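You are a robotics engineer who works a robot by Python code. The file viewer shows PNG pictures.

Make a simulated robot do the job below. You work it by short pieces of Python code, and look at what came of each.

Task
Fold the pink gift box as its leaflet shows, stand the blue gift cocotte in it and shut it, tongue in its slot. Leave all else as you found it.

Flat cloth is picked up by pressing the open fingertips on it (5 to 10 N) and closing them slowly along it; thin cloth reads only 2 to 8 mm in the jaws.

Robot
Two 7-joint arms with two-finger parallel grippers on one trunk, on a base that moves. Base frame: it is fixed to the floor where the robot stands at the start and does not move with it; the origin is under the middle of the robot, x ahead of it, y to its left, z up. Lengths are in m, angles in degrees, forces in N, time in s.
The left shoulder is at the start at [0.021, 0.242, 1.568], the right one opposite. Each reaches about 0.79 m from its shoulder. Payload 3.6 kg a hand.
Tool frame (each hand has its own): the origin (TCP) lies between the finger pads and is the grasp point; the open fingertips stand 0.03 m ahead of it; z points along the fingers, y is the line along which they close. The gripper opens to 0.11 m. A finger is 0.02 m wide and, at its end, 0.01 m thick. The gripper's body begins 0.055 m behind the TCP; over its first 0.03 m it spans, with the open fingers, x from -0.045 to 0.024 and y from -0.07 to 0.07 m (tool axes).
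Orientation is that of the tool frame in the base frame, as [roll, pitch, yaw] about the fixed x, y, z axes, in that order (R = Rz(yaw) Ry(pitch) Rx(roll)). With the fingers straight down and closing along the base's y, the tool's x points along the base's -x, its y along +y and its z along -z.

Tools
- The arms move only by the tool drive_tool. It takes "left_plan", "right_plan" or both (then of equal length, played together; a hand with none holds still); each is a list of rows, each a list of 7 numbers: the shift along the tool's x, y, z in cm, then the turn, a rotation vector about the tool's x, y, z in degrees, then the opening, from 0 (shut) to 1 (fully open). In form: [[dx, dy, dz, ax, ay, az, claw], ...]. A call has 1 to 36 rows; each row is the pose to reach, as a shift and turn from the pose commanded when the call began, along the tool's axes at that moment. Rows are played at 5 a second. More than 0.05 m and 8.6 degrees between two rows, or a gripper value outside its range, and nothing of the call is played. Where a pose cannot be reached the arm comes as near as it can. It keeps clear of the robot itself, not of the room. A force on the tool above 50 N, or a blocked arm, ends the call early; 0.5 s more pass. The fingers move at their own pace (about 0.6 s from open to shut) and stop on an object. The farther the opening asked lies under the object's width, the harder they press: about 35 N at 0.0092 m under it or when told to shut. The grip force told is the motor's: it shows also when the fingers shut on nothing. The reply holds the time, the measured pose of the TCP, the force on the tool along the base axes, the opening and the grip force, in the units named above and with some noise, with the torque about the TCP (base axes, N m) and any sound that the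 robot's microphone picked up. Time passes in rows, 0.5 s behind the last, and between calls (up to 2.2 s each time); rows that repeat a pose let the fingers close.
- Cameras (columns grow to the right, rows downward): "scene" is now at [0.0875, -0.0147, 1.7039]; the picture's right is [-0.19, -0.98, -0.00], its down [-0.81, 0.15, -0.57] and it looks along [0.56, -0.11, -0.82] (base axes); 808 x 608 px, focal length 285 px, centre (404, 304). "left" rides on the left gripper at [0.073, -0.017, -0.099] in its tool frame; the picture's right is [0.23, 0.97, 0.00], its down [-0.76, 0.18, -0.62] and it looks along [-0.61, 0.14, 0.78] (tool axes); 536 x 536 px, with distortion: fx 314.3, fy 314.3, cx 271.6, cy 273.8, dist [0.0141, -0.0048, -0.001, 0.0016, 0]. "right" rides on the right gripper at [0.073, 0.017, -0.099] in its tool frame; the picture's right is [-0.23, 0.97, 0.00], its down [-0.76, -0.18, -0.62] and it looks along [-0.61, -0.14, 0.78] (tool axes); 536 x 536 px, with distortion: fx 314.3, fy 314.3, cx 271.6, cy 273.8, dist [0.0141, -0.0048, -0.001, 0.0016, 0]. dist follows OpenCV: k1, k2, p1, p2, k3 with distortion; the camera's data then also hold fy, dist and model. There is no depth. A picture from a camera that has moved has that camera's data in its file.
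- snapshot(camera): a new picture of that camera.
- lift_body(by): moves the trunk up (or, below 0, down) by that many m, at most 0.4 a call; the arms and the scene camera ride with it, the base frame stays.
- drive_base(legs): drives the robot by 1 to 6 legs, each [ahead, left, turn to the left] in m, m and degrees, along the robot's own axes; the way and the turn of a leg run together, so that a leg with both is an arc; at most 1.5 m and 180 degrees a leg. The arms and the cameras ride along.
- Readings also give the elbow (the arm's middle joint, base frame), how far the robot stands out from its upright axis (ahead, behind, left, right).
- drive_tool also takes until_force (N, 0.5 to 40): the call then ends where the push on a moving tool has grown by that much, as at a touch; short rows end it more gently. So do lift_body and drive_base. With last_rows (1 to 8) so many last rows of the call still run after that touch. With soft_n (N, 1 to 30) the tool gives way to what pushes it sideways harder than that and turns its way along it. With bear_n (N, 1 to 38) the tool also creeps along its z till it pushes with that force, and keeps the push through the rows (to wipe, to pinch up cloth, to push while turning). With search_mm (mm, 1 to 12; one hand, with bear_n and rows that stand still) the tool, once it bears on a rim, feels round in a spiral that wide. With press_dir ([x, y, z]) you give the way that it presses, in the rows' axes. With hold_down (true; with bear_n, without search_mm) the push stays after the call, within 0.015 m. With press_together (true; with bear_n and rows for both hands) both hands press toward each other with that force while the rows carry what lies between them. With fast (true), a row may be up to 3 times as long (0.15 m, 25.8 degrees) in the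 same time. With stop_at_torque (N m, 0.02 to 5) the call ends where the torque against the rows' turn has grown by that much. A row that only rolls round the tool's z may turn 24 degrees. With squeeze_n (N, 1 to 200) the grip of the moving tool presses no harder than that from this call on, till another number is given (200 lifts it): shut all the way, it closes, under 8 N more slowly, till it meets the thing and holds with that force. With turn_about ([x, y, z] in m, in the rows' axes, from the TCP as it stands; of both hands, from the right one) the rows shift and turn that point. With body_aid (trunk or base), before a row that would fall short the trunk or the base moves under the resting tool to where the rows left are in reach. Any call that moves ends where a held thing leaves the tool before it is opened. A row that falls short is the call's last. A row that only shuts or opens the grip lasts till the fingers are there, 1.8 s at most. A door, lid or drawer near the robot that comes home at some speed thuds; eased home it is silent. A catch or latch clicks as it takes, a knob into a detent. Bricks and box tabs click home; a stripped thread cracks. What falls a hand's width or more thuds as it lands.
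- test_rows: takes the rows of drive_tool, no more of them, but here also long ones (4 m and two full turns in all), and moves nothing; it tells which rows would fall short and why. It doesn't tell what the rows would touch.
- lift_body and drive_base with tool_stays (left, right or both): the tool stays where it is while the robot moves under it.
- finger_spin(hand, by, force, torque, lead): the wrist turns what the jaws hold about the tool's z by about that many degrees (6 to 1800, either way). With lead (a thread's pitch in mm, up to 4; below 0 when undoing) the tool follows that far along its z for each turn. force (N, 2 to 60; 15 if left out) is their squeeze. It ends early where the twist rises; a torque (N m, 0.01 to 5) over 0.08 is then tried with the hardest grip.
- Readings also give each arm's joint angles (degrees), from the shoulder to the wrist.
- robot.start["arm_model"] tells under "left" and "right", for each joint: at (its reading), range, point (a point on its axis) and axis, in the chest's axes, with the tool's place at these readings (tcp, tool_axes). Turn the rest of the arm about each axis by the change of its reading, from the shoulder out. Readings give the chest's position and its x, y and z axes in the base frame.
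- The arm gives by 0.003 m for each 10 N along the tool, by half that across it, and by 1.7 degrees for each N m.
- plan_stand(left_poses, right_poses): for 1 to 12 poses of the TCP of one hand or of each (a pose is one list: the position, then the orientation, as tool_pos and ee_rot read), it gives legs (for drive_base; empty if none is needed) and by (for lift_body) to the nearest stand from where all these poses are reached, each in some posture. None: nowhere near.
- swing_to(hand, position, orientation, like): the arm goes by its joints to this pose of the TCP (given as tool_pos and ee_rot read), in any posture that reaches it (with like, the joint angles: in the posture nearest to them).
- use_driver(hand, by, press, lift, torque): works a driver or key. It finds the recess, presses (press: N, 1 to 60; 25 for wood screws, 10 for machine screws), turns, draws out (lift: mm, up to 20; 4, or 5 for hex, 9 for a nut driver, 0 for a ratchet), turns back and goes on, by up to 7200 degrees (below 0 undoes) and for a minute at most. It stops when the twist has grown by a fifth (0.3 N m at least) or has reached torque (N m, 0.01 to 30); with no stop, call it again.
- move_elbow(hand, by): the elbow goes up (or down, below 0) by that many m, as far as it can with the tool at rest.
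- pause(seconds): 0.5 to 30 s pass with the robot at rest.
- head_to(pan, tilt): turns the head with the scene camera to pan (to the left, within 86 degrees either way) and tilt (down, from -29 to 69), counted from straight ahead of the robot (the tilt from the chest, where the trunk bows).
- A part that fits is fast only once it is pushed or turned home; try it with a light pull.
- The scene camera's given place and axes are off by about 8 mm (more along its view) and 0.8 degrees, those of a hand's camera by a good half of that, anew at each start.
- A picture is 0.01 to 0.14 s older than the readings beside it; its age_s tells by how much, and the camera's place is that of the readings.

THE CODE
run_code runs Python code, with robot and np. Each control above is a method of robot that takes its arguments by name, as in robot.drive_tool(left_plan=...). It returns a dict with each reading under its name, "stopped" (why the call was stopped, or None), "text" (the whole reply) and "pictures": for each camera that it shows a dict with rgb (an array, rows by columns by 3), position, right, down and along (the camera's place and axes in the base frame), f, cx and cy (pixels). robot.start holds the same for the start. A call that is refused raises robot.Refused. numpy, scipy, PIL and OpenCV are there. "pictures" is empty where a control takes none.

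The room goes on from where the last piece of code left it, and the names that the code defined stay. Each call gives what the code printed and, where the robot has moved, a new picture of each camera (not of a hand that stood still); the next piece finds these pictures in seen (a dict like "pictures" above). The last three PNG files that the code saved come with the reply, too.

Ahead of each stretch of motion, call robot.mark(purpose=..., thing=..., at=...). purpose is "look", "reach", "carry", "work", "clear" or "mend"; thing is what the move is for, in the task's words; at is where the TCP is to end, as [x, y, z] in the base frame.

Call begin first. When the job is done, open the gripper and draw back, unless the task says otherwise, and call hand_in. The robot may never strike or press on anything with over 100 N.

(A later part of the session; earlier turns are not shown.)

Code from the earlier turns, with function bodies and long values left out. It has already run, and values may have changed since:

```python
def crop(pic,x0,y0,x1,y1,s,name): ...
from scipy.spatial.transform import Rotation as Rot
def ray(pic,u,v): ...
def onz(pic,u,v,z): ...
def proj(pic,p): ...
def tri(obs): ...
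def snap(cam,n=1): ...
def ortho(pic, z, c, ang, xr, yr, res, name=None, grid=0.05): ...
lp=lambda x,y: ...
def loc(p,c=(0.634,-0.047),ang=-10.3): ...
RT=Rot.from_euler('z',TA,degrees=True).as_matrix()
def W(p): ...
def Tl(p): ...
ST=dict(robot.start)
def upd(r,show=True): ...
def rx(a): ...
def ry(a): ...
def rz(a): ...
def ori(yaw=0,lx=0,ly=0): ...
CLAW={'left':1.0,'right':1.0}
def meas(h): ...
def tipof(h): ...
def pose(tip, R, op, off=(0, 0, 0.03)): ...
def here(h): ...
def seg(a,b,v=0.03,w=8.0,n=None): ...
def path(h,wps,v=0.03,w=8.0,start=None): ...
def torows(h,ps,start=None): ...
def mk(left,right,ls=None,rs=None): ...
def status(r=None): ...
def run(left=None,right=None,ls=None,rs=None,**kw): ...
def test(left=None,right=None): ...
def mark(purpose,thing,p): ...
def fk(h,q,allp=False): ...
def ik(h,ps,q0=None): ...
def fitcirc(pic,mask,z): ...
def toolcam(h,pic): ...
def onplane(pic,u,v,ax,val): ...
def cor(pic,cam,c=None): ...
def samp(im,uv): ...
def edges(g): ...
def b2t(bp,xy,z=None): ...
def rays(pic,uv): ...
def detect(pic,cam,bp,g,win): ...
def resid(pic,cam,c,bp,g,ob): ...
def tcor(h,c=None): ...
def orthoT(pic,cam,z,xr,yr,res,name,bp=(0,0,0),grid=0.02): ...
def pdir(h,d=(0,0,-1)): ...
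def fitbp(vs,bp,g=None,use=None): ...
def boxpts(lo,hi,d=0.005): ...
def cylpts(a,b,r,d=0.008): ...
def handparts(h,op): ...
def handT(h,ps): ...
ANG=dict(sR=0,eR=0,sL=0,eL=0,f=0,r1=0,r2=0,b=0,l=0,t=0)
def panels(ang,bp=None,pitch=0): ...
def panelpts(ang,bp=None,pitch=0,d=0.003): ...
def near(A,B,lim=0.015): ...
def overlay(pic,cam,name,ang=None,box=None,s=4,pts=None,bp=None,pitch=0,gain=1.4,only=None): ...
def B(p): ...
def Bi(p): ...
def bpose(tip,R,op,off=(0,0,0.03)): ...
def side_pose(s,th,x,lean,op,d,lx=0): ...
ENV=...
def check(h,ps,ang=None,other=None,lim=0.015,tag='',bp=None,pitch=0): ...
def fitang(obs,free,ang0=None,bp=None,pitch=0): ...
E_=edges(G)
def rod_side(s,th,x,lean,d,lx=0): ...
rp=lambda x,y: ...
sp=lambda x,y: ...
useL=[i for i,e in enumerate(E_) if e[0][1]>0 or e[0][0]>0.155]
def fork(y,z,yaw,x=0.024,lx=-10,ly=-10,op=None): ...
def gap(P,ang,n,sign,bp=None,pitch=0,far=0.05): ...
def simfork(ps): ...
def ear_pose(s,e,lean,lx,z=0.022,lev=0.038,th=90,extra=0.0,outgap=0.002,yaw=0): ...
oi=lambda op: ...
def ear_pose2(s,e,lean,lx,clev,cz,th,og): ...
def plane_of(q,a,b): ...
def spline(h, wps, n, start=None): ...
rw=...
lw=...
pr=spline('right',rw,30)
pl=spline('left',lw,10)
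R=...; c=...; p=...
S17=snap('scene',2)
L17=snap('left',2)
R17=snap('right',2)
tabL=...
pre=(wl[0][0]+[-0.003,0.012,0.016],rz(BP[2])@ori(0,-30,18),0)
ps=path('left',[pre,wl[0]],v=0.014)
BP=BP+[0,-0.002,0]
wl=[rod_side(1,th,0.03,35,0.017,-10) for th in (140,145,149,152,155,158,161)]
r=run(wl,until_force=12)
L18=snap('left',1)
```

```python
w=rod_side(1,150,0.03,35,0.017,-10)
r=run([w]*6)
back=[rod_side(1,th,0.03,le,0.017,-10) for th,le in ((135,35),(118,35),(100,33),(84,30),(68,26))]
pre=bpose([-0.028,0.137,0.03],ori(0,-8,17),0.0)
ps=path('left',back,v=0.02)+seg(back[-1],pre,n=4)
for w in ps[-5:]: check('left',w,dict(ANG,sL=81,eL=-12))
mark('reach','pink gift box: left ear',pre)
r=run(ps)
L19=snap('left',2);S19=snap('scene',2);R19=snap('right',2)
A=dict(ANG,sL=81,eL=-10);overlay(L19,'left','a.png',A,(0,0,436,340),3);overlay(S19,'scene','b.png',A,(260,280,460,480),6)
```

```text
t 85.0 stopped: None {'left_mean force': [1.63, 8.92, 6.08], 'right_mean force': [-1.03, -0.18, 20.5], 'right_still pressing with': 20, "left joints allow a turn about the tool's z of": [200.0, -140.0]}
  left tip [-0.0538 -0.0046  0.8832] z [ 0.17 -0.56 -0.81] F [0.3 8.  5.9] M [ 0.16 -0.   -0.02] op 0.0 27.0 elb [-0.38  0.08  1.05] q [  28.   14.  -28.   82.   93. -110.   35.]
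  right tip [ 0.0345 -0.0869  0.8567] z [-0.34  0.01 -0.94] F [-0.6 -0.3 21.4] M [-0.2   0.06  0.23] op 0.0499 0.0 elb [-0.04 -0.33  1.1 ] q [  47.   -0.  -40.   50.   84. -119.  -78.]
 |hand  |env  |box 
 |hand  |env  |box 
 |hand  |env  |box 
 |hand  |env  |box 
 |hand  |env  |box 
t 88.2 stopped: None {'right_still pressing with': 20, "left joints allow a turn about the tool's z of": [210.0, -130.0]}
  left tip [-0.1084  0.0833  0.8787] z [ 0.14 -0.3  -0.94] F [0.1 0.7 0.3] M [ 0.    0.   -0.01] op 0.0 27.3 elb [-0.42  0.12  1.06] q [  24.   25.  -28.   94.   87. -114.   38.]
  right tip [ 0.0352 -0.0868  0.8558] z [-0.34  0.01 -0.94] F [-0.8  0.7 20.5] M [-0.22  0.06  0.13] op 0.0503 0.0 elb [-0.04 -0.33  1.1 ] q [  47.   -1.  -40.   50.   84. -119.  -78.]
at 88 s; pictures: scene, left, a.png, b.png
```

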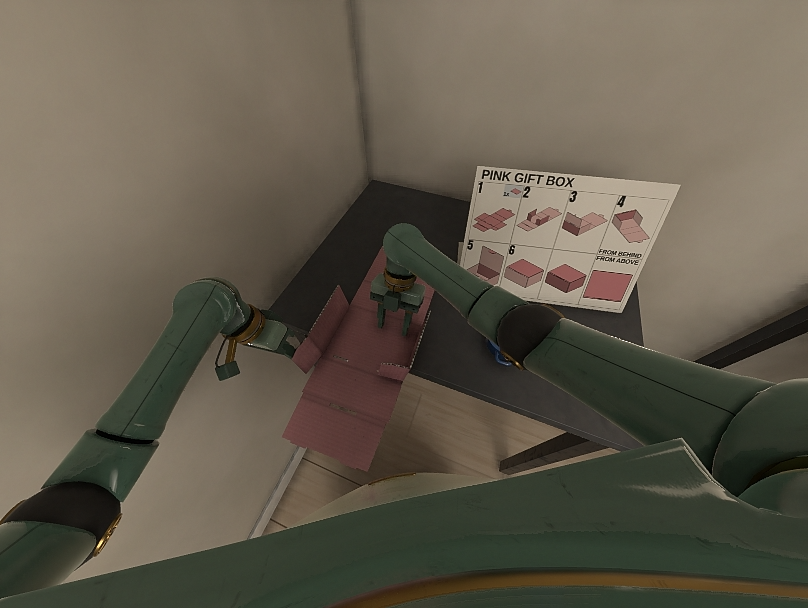

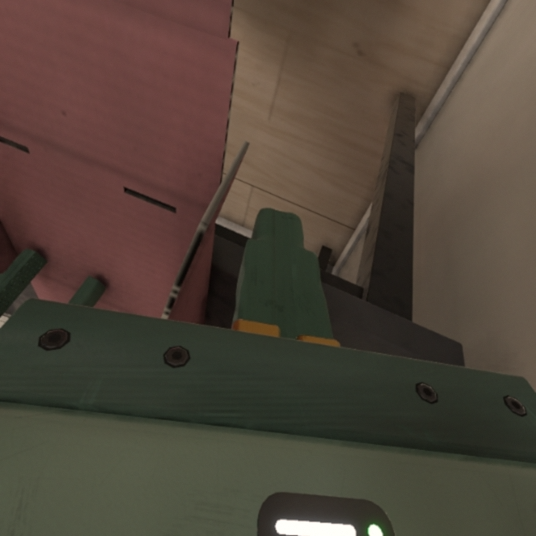

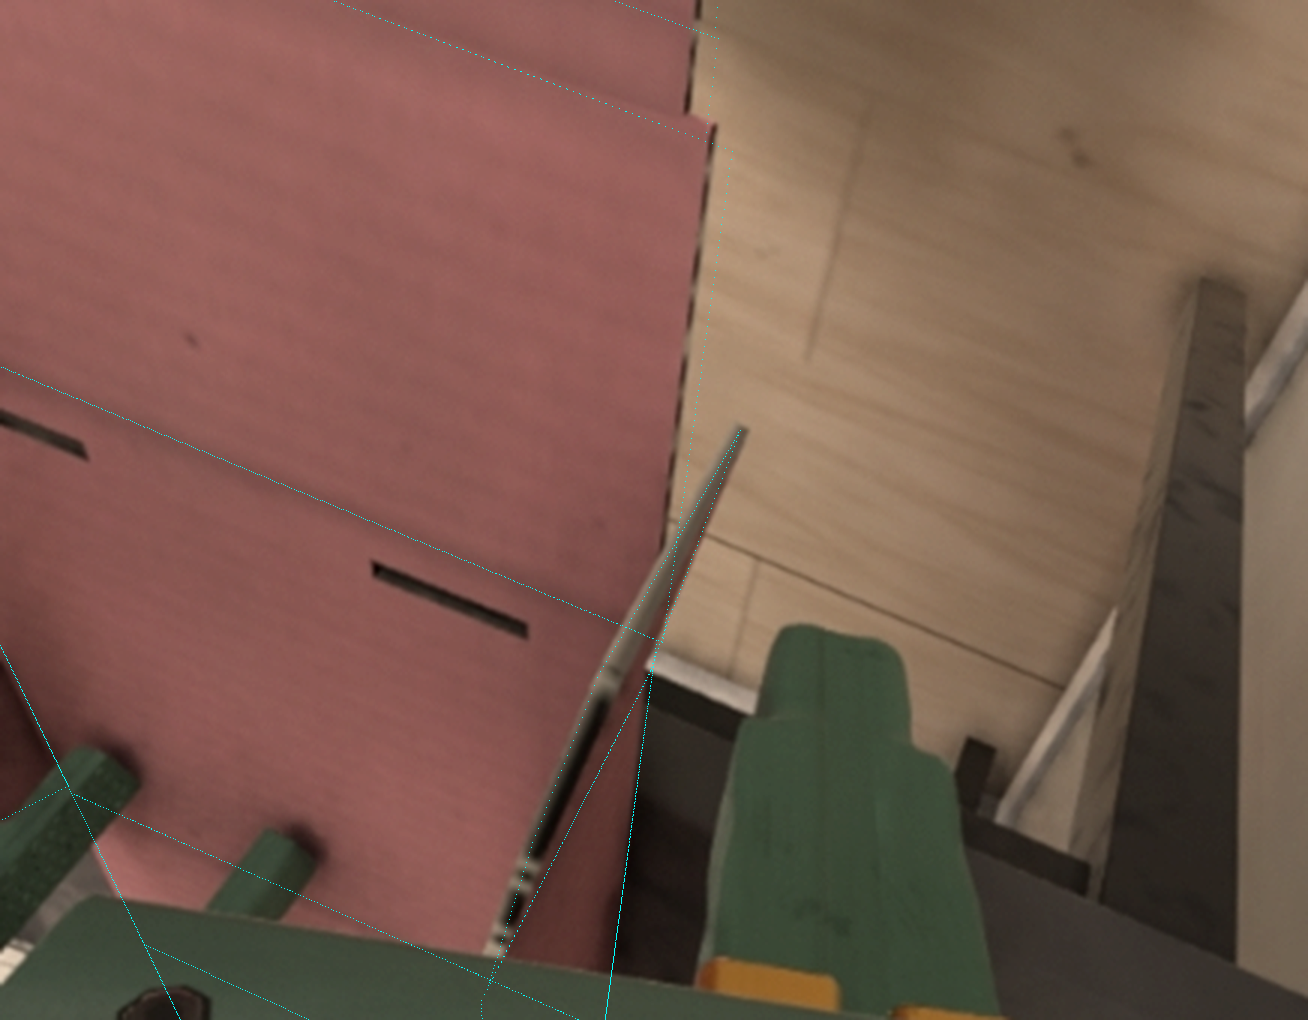

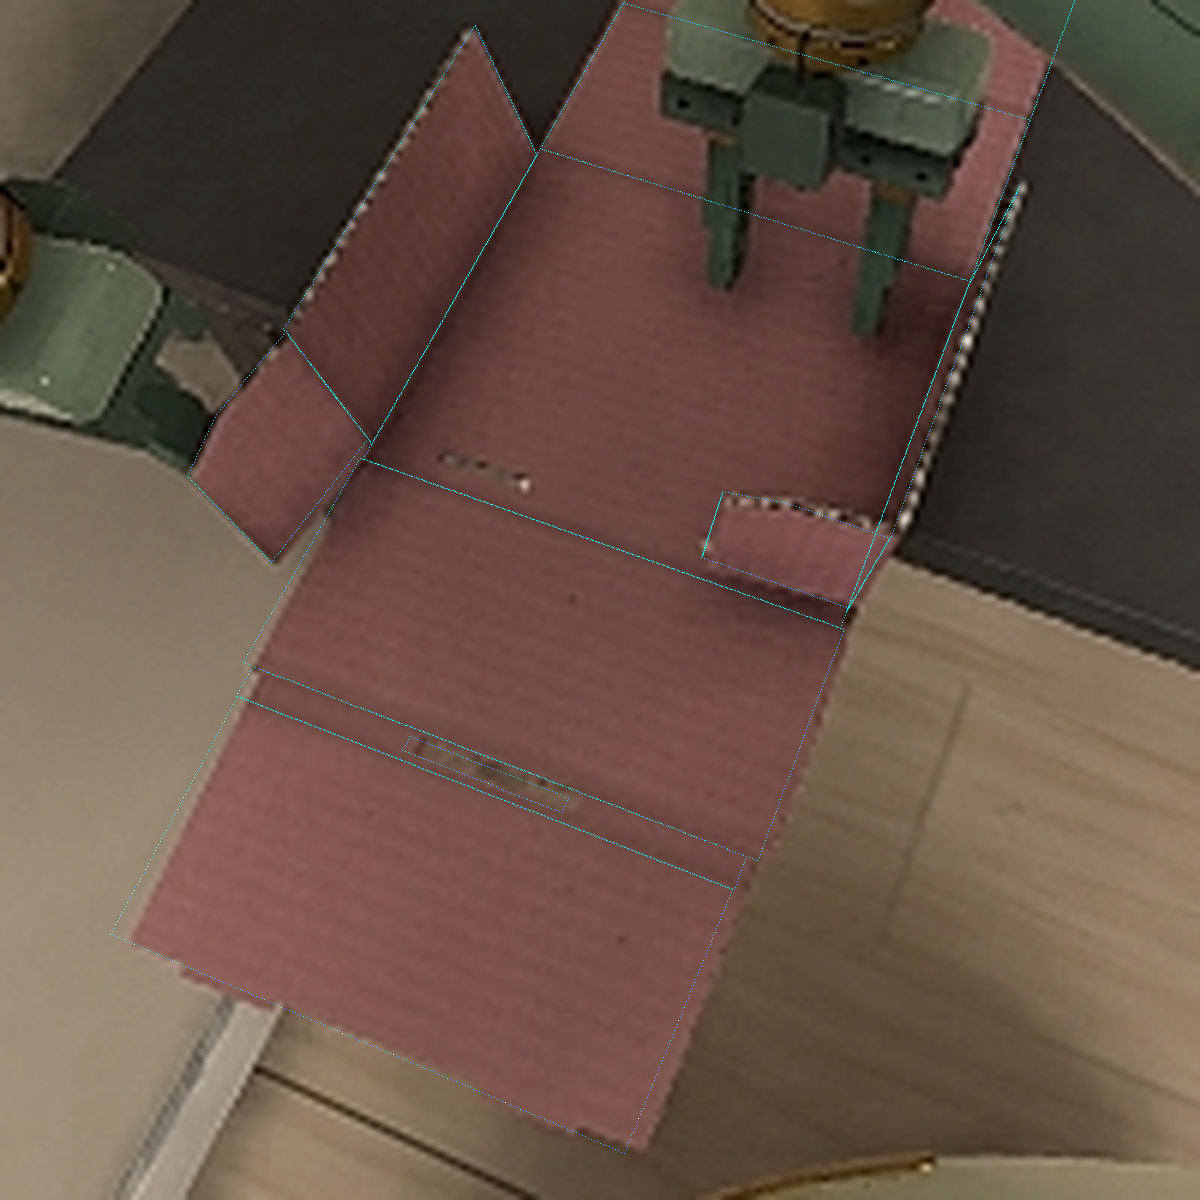

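```python
useB=[i for i,e in enumerate(E_) if e[3]=='s' or e[0][0]>0.151 or (e[3]=='c' and e[0][0]==0)]
BP=fitbp([(S19,'scene'),(L19,'left'),(R19,'right')],BP+[0,-0.001,0.5],use=useB)
sp=lambda x,y:(260+x/6,280+y/6)
A=fitang([(L19,'left',(742/3,429/3),'eL',(-.0555,.004)),(L19,'left',(607/3,680/3),'eL',(-.0555,.072)),(S19,'scene',sp(474,28),'sL',(.1425,.083)),(S19,'scene',sp(1024,185),'sR',(.1425,-.083)),(S19,'scene',sp(898,538),'sR',(0,-.083))],['sL','eL','sR'],A);ANG.update(A)
etL=[(-10,15,-8,.047,.022,86,.006),(8,15,-8,.031,.023,88,.006),(24,15,-8,.035,.024,88,.010),(40,14,-8,.036,.025,88,.012),(56,13,-8,.037,.026,88,.013),(72,11,-8,.037,.027,87,.014),(85,9,-8,.037,.028,87,.014),(98,7,-7,.030,.027,87,.014),(110,5,-5,.031,.027,87,.011),(122,3,-3,.031,.027,88,.007),(135,1,-1,.031,.027,89,.003),(148,0,0,.032,.027,90,.001),(160,0,0,.033,.027,90,0)]
ew=[]
for row in etL:
    w,c=ear_pose2(1,*row);ew.append(w);print(row[0],c,Bi(w[0]),round(w[2]*.11,4),end=' ');check('left',w,dict(ANG,sL=row[5],eL=row[0]))
test(path('left',ew,v=0.012))
```

```text
bp [-0.0835 -0.0551  0.5453] [79, 38, 32] 0.25402084430980637
{'sL': 81.2, 'eL': -15.9, 'sR': 79.8} [ 2.1 -0.6  0.1 -3.   0.3  0.2 -0.3 -0.5  0.8 -0.8]
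-10 [-0.047   0.0502] [-0.0298  0.1237  0.049 ] 0.0  |hand  |env  |box f-/eL:2
8 [-0.031  0.023] [-0.0384  0.1108  0.0479] 0.0012  |hand  |env  |box f-/eL:2
24 [-0.035  0.024] [-0.0401  0.1078  0.0474] 0.0157  |hand  |env  |box f-/eL:2
40 [-0.036  0.025] [-0.036   0.1038  0.0478] 0.027  |hand  |env  |box f-/eL:2
56 [-0.037  0.026] [-0.0294  0.0999  0.0486] 0.0359  |hand  |env  |box f-/eL:2
72 [-0.037  0.027] [-0.0203  0.0973  0.051 ] 0.0409  |hand  |env  |box f-/eL:2
85 [-0.037  0.028] [-0.0122  0.0953  0.0531] 0.0426  |hand  |env  |box f-/eL:2
98 [-0.03   0.027] [-0.0043  0.0933  0.0542] 0.0444  |hand  |env  |box f-/eL:2
110 [-0.031  0.027] [0.0032 0.0909 0.0556] 0.0409  |hand  |env  |box f-/eL:2
122 [-0.031  0.027] [0.0102 0.0889 0.0564] 0.0347  |hand  |env  |box f-/eL:2 f+/eL:8 f+/sL:8
135 [-0.031  0.027] [0.0169 0.0877 0.057 ] 0.027  |hand  |env  |box f-/eL:2 f+/eL:4 f+/sL:4
148 [-0.032  0.027] [0.0229 0.0883 0.057 ] 0.0207  |hand  |env  |box f-/eL:2 f+/sL:3 f+/eL:6
160 [-0.033  0.027] [0.0271 0.0906 0.057 ] 0.0142  |hand  |env  |box f+/sL:2 f-/eL:2 f+/eL:5
test: every row is in reach
at 88 s; pictures: scene
```

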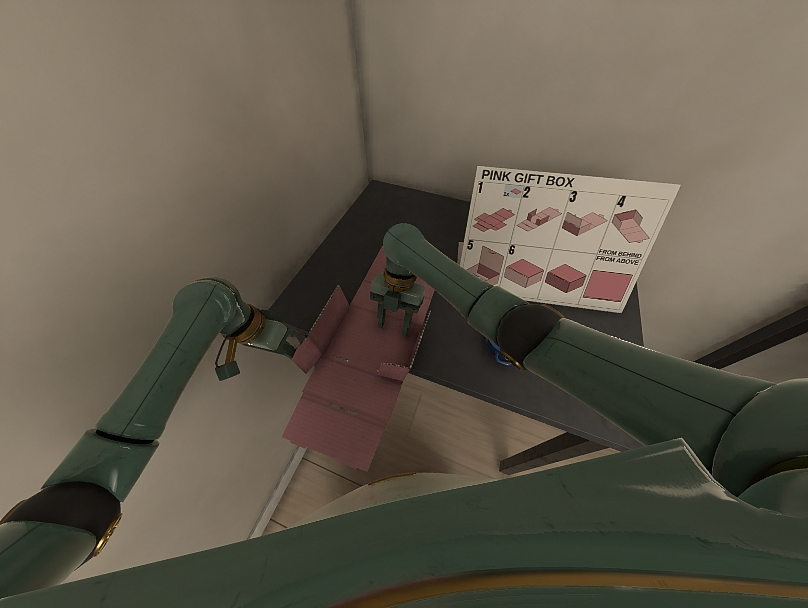

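```python
mark('work','pink gift box: left ear',ew[-1])
r=run(path('left',ew,v=0.014),until_force=10)
L20=snap('left',1);overlay(L20,'left','a.png',dict(ANG,sL=90,eL=158),(0,0,436,340),3)
if not r['stopped']:
    eb=[ear_pose2(1,*row)[0] for row in [(140,1,-1,.031,.027,89,.003),(120,3,-3,.031,.027,88,.008),(100,7,-7,.031,.027,87,.013),(80,10,-8,.040,.027,85,.015),(62,12,-8,.040,.028,83,.015)]]
    mark('clear','pink gift box: left ear',eb[-1])
    r=run(path('left',eb,v=0.014))
    L21=snap('left',1);S21=snap('scene',2);A=dict(ANG,sL=81,eL=86)
    overlay(L21,'left','b.png',A,(0,0,436,340),3);overlay(S21,'scene','c.png',A,(260,280,460,480),6)
```

```text
t 93.4 stopped: None {'right_still pressing with': 20, "left joints allow a turn about the tool's z of": [230.0, -130.0]}
  left tip [-0.0575  0.0377  0.8768] z [-0.01  0.01 -1.  ] F [-3.8  1.5  0.8] M [ 0.11  0.04 -0.01] op 0.0146 1.4 elb [-0.34  0.08  1.06] q [  34.   11.  -43.   86.   74. -129.   58.]
  right tip [ 0.036  -0.0852  0.8561] z [-0.34  0.01 -0.94] F [ 2.   0.7 19.9] M [-0.22 -0.04 -0.08] op 0.0502 0.0 elb [-0.04 -0.33  1.1 ] q [  47.   -0.  -40.   50.   83. -119.  -78.]
t 94.8 stopped: None {'right_still pressing with': 20, "left joints allow a turn about the tool's z of": [220.0, -130.0]}
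  left tip [-0.1089  0.035   0.8777] z [ 0.15 -0.21 -0.97] F [0.4 0.4 0.3] M [ 0.03  0.01 -0.02] op 0.0396 0.1 elb [-0.43  0.1   1.04] q [  22.   22.  -34.  102.   79. -115.   48.]
  right tip [ 0.0359 -0.0852  0.8562] z [-0.34  0.01 -0.94] F [ 1.2  0.2 20.1] M [-0.2  -0.01 -0.03] op 0.0502 0.1 elb [-0.04 -0.33  1.1 ] q [  47.   -0.  -40.   50.   83. -119.  -78.]
at 95 s; pictures: scene, left, a.png, b.png, c.png
```

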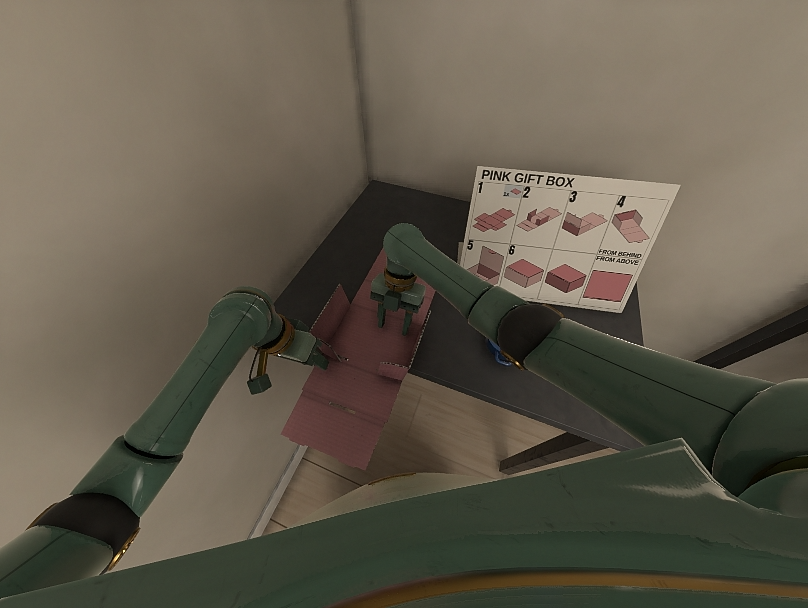

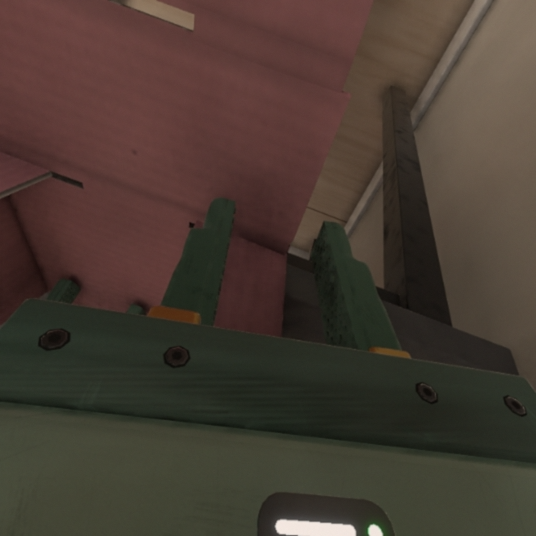

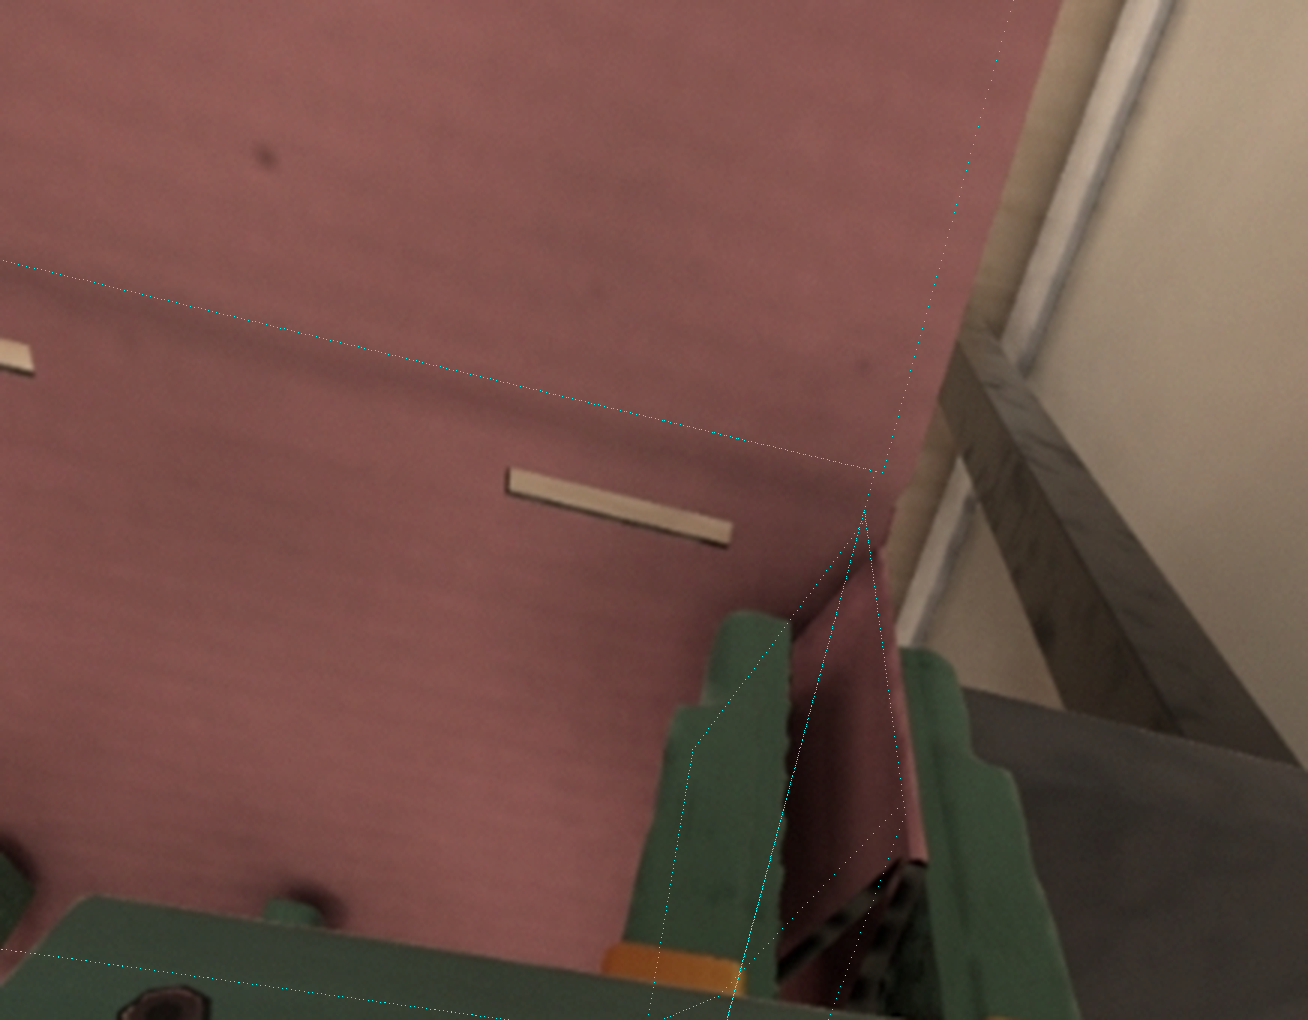

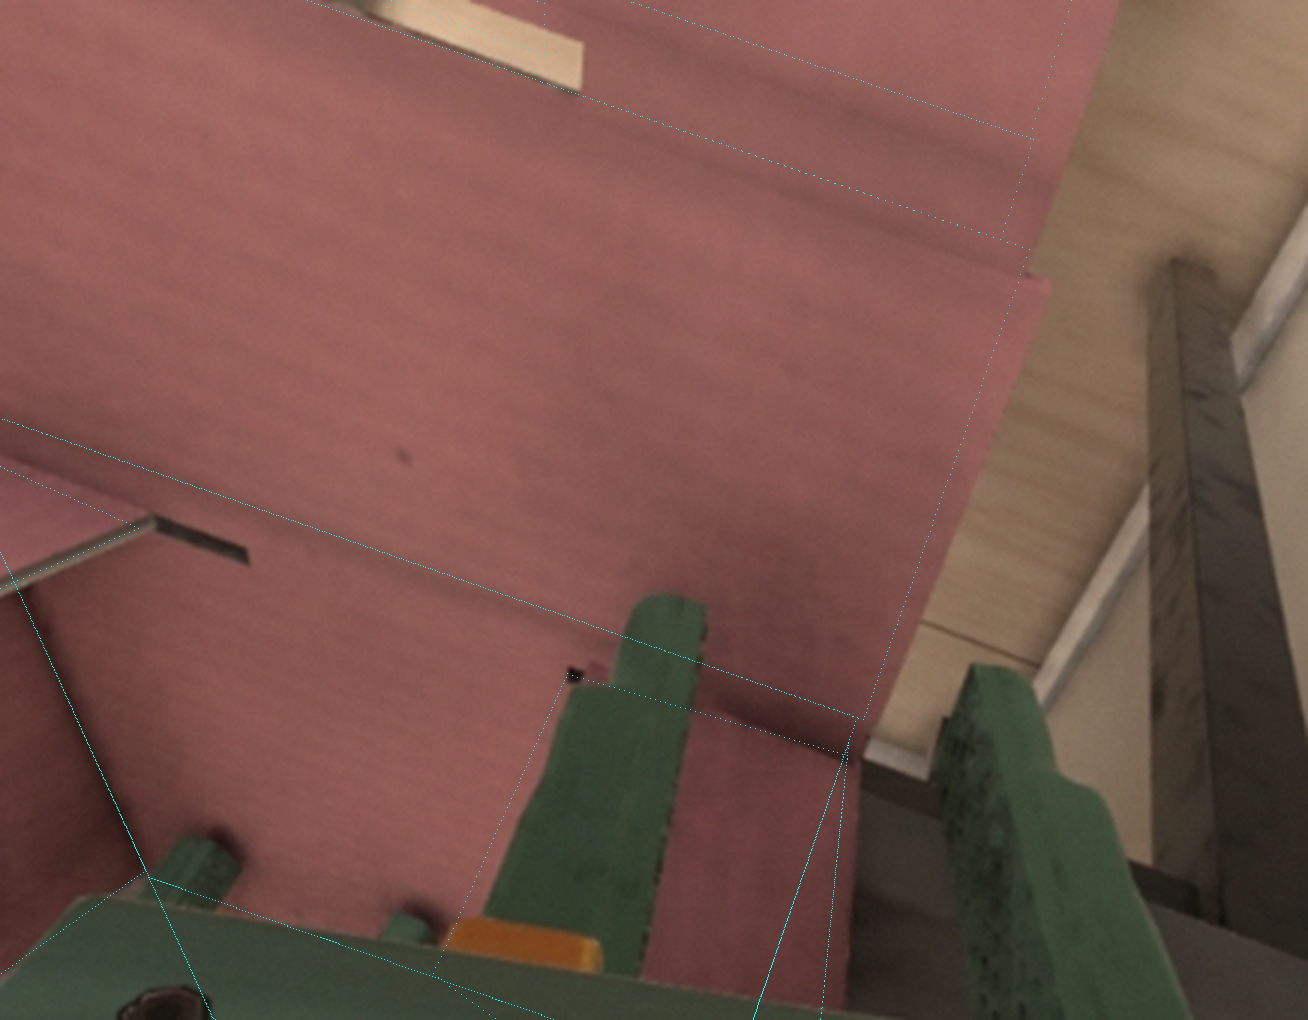

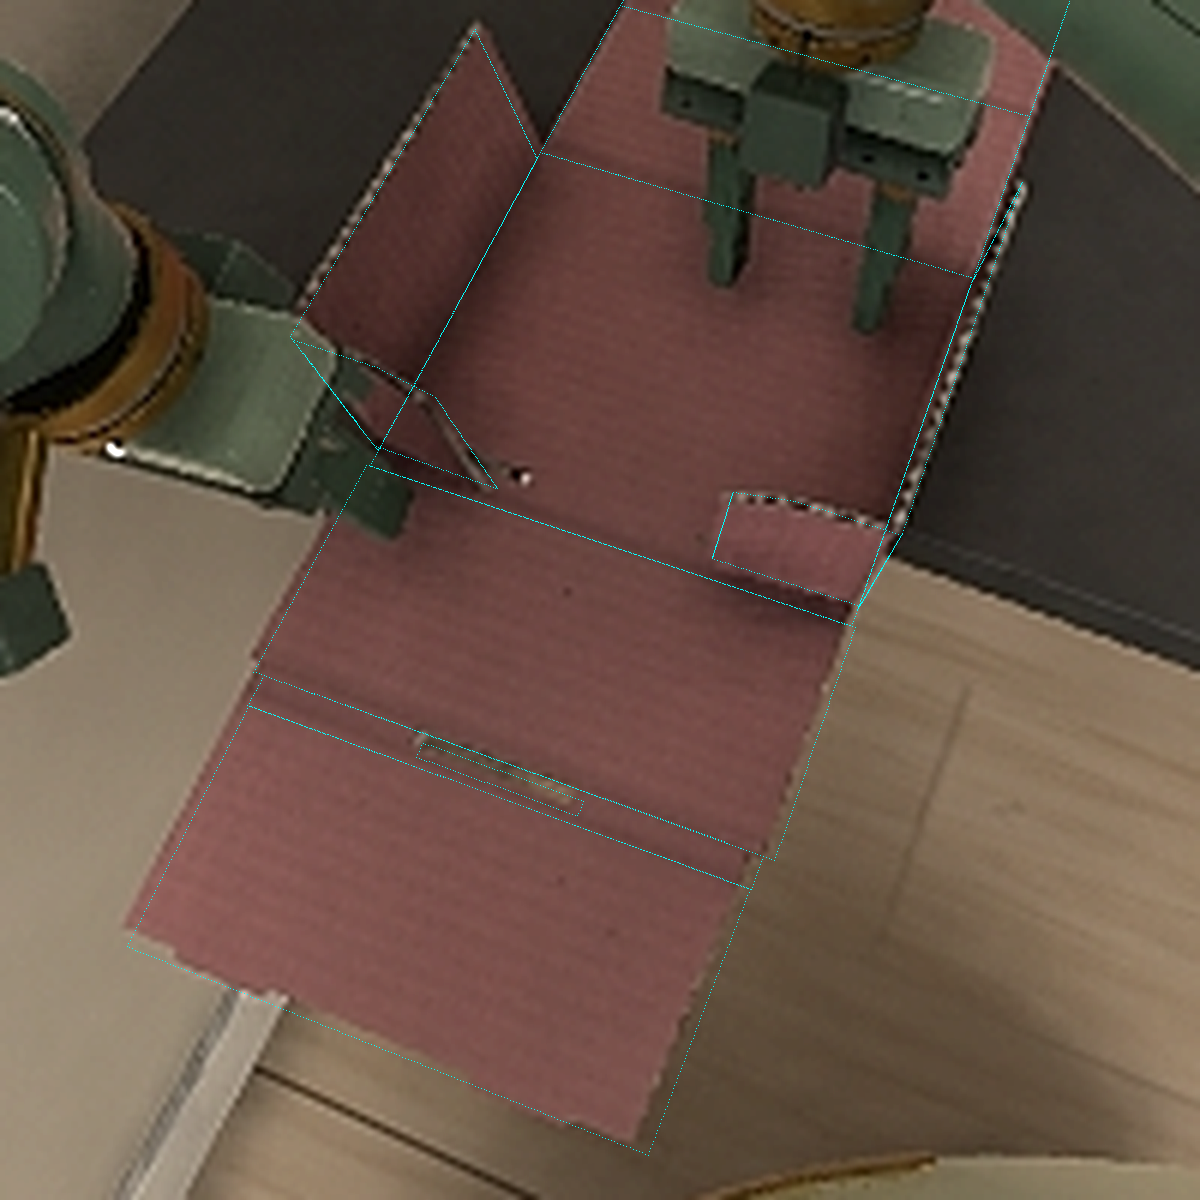

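```python
R21=snap('right',1)
BP=fitbp([(S21,'scene'),(L21,'left'),(R21,'right')],BP+[0.001,0.002,-0.7],use=useB)
ANG.update(sL=80.5,eL=85,sR=80,eR=85)
RP=ori(180,20,0)
rw=[bpose([0.121,-0.036,0.05],RP,0.05),bpose([0.122,-0.05,0.10],RP,0.048),bpose([0.122,-0.088,0.104],RP,0.046),bpose([0.122,-0.10,0.07],RP,0.046),bpose([0.122,-0.0975,0.016],RP,0.046)]
pr=spline('right',rw,12)
fi=lambda op:(-0.01,-op/2,0.03)     # inner (f-) finger's pad corner on the far side
lw=[bpose([-0.08,0.08,0.04],ori(0,-20,10),0.06),bpose([-0.175,0.07,0.035],ori(0,-35,5),0.085),bpose([-0.195,0.025,0.005],ori(0,-42,3),0.09,fi(0.09)),bpose([-0.176,0.025,-0.022],ori(0,-45,3),0.09,fi(0.09))]
pl=spline('left',lw,12)
for i in range(12):
    check('right',pr[i],ANG,other=pl[i],tag='R%d'%i);check('left',pl[i],ANG,other=pr[i],tag='L%d'%i)
print(ik('left',pl[-1]),ik('right',pr[-1]))
test(pl,pr)
```

```text
bp [-0.0814 -0.052  -0.4593] [75, 18, 29] 0.3488958139828996
R0 |hand  |env  |box 
L0 |hand  |env  |box 
R1 |hand  |env  |box 
L1 |hand  |env  |box 
R2 |hand  |env  |box 
L2 |hand  |env  |box 
R3 |hand  |env  |box 
L3 |hand  |env  |box 
R4 |hand  |env  |box 
L4 |hand  |env  |box 
R5 |hand  |env  |box 
L5 |hand  |env  |box 
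R6 |hand  |env  |box 
L6 |hand  |env  |box 
R7 |hand  |env  |box 
L7 |hand  |env  |box 
R8 |hand  |env  |box 
L8 |hand  |env  |box 
R9 |hand  |env  |box 
L9 |hand  |env  |box 
R10 |hand  |env  |box 
L10 |hand  |env  |box 
R11 |hand  |env f+/table:14 f-/table:14 |box 
L11 |hand  |env  |box 
(array([-36.,  34., -17., 120.,  27., -31.,   6.]), 0.0, array([-0.68,  0.02,  1.09]), array([-0.42,  0.03,  0.98])) (array([  40.,   11.,  -40.,   70.,   95., -128.,  -69.]), 0.0, array([-0.03, -0.4 ,  1.08]), array([ 0.12, -0.15,  1.07]))
test: every row is in reach
at 95 s; pictures: scene
```

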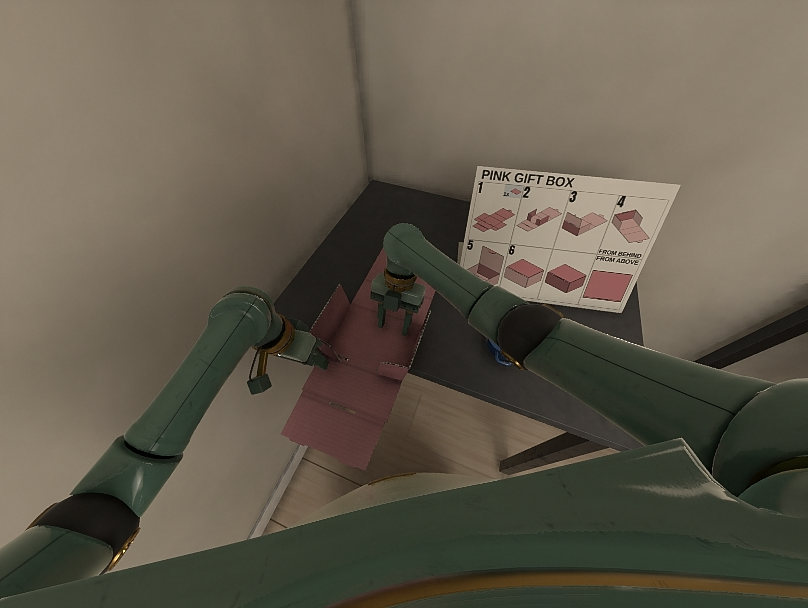

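```python
def cmd(h):
    p,R=meas(h);F=RT.T@np.array(ST[h+'_ft_force']);M=RT.T@np.array(ST[h+'_moment'])
    if np.linalg.norm(F)<1.5: return here(h)
    return (p-R@(np.array([.00015,.00015,.0003])*(R.T@F)),Rot.from_rotvec(-M*1.7,degrees=True).as_matrix()@R,CLAW[h])
pl=seg(here('left'),bpose([-0.085,0.085,0.035],ori(0,-25,8),0.07),n=8)
mark('reach','pink gift box: right wall',pr[-1])
r=run(pl,pr,rs=cmd('right'))
R22=snap('right',1);overlay(R22,'right','a.png',ANG,(100,0,536,340),3)
print(Bi(tipof('right')))
```

```text
t 98.3 stopped: None {"left joints allow a turn about the tool's z of": [280.0, -130.0], "right joints allow a turn about the tool's z of": [240.0, -100.0]}
  left tip [-0.166   0.0354  0.8869] z [ 0.41 -0.13 -0.9 ] F [0.7 0.5 0.3] M [ 0.03  0.01 -0.03] op 0.0701 0.0 elb [-0.54  0.09  1.04] q [  0.  32. -26. 124.  60. -94.  38.]
  right tip [ 0.0398 -0.1535  0.8657] z [-0.35 -0.01 -0.94] F [-0.3 -0.3 -0.5] M [ 0.   -0.02  0.01] op 0.0476 0.0 elb [-0.04 -0.4   1.08] q [  39.   11.  -38.   70.   94. -131.  -69.]
[ 0.122  -0.1006  0.0142]
at 98 s; pictures: scene, right, left, a.png
```

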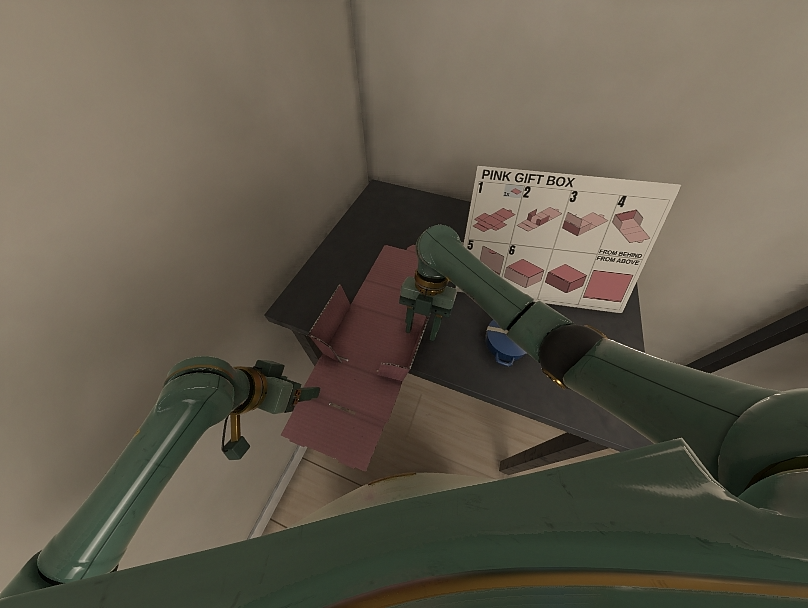

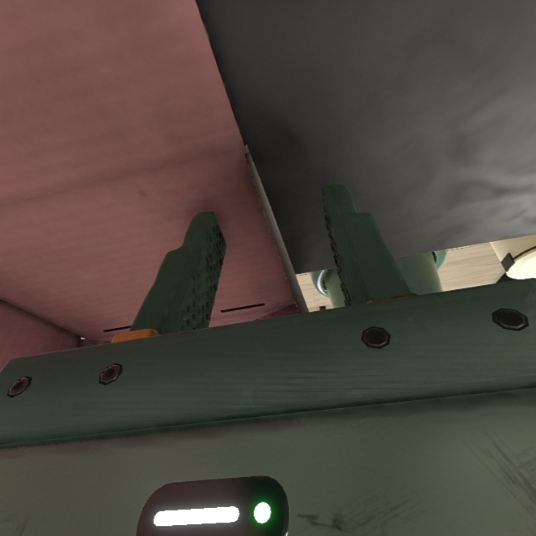

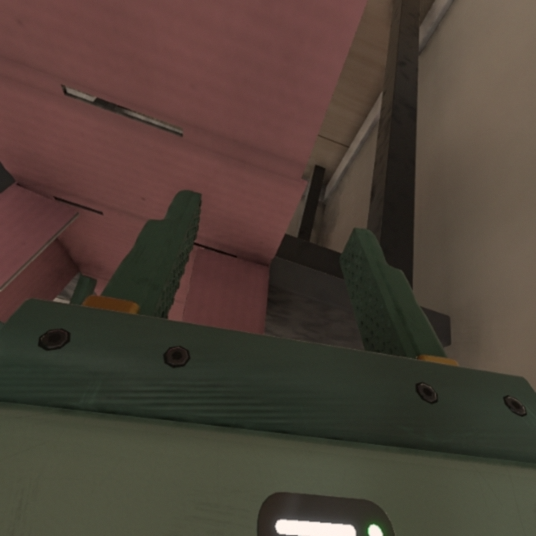

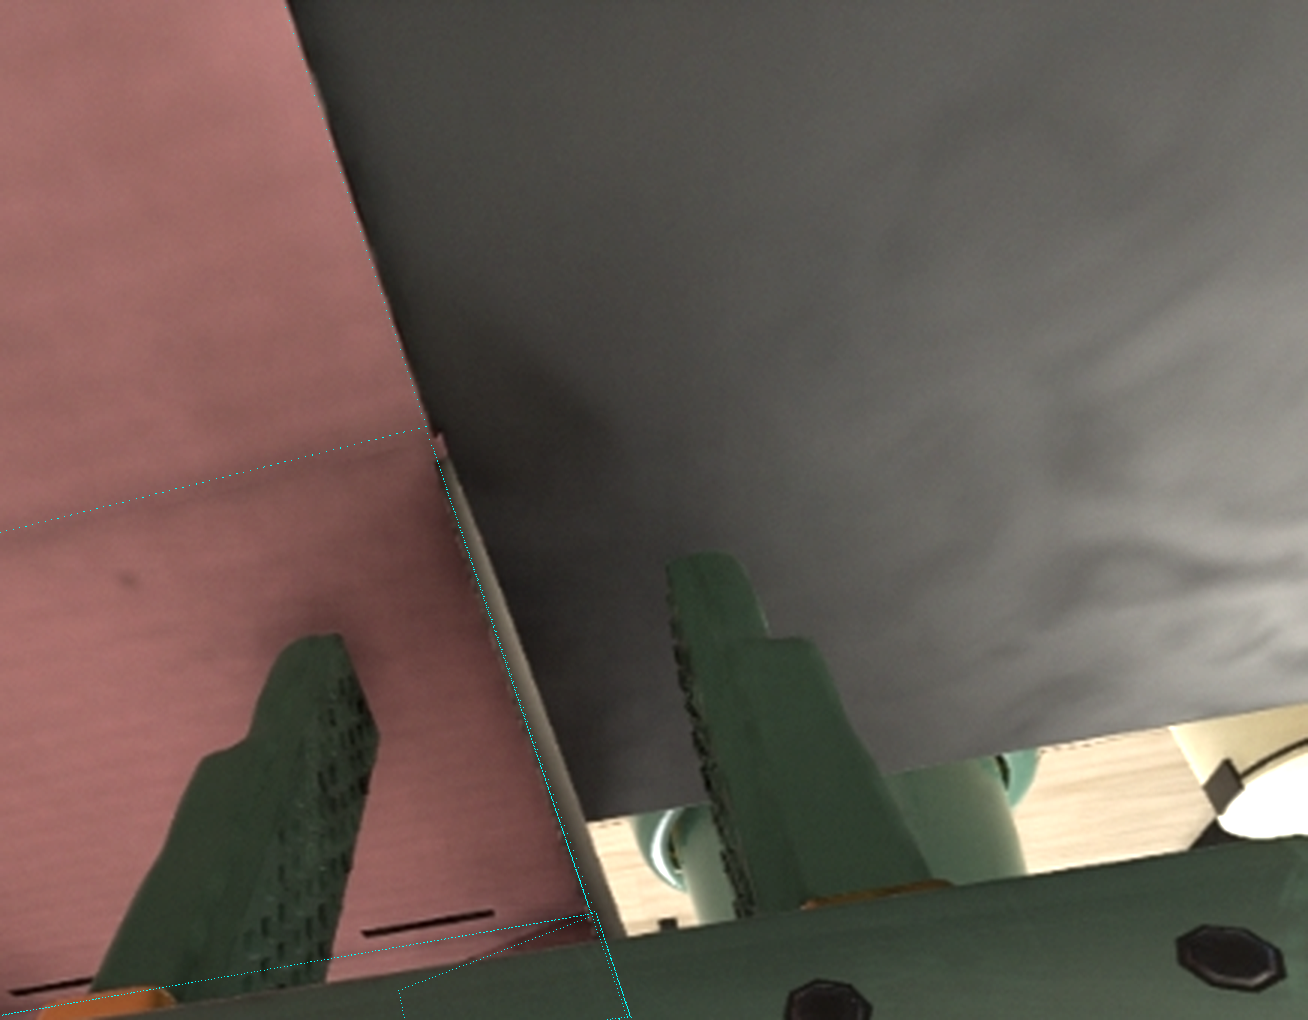

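```python
g=bpose([0.122,-0.0966,0.015],ori(180,20,-0.6),0.0)
mark('reach','pink gift box: right wall',g)
r=run(right=seg(here('right'),g,n=4)+[g],squeeze_n=30)
p,R,c=here('right');a=(p+[0.05,0.02,0],R,c)
test(right=[a])
mark('carry','pink gift box',a)
r=run(right=seg(here('right'),a,n=7),bear_n=7,press_dir=pdir('right'),hold_down=True)
S23=snap('scene',2);L23=snap('left',2);R23=snap('right',2)
BP=fitbp([(S23,'scene'),(L23,'left'),(R23,'right')],BP+[0.05,0.02,0],use=useB)
ANG.update(sR=89.5)
overlay(S23,'scene','a.png',ANG,(270,250,470,450),6);overlay(L23,'left','b.png',ANG,(0,0,436,340),3)
```

```text
t 99.8 stopped: None {"right joints allow a turn about the tool's z of": [240.0, -100.0]}
  left tip [-0.166   0.0351  0.8871] z [ 0.41 -0.13 -0.9 ] F [ 0.1 -0.2 -0.4] M [-0.02 -0.01  0.01] op 0.0701 0.1 elb [-0.54  0.09  1.04] q [  0.  32. -26. 124.  60. -94.  38.]
  right tip [ 0.0406 -0.1507  0.8663] z [-0.35  0.01 -0.94] F [0.  0.4 0.1] M [ 0.   -0.08  0.01] op 0.0026 34.8 elb [-0.04 -0.4   1.08] q [  39.   10.  -38.   70.   94. -130.  -70.]
test: every row is in reach
t 101.6 stopped: None {'right_still pressing with': 7, "right joints allow a turn about the tool's z of": [260.0, -80.0]}
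  left tip [-0.1672  0.0353  0.887 ] z [ 0.41 -0.13 -0.9 ] F [ 0.3  0.5 -0.5] M [0.01 0.   0.01] op 0.0701 0.1 elb [-0.54  0.09  1.04] q [  0.  32. -26. 124.  60. -94.  38.]
  right tip [ 0.089  -0.1285  0.866 ] z [-0.35  0.01 -0.94] F [-2.8 -2.1  9.7] M [-0.04  0.05  0.03] op 0.0021 35.6 elb [-0.02 -0.35  1.12] q [  49.    5.  -36.   47.   87. -122.  -85.]
bp [-0.0324 -0.0324 -0.4569] [94, 1, 27] 0.12796972126803416
at 102 s; pictures: scene, right, a.png, b.png
```

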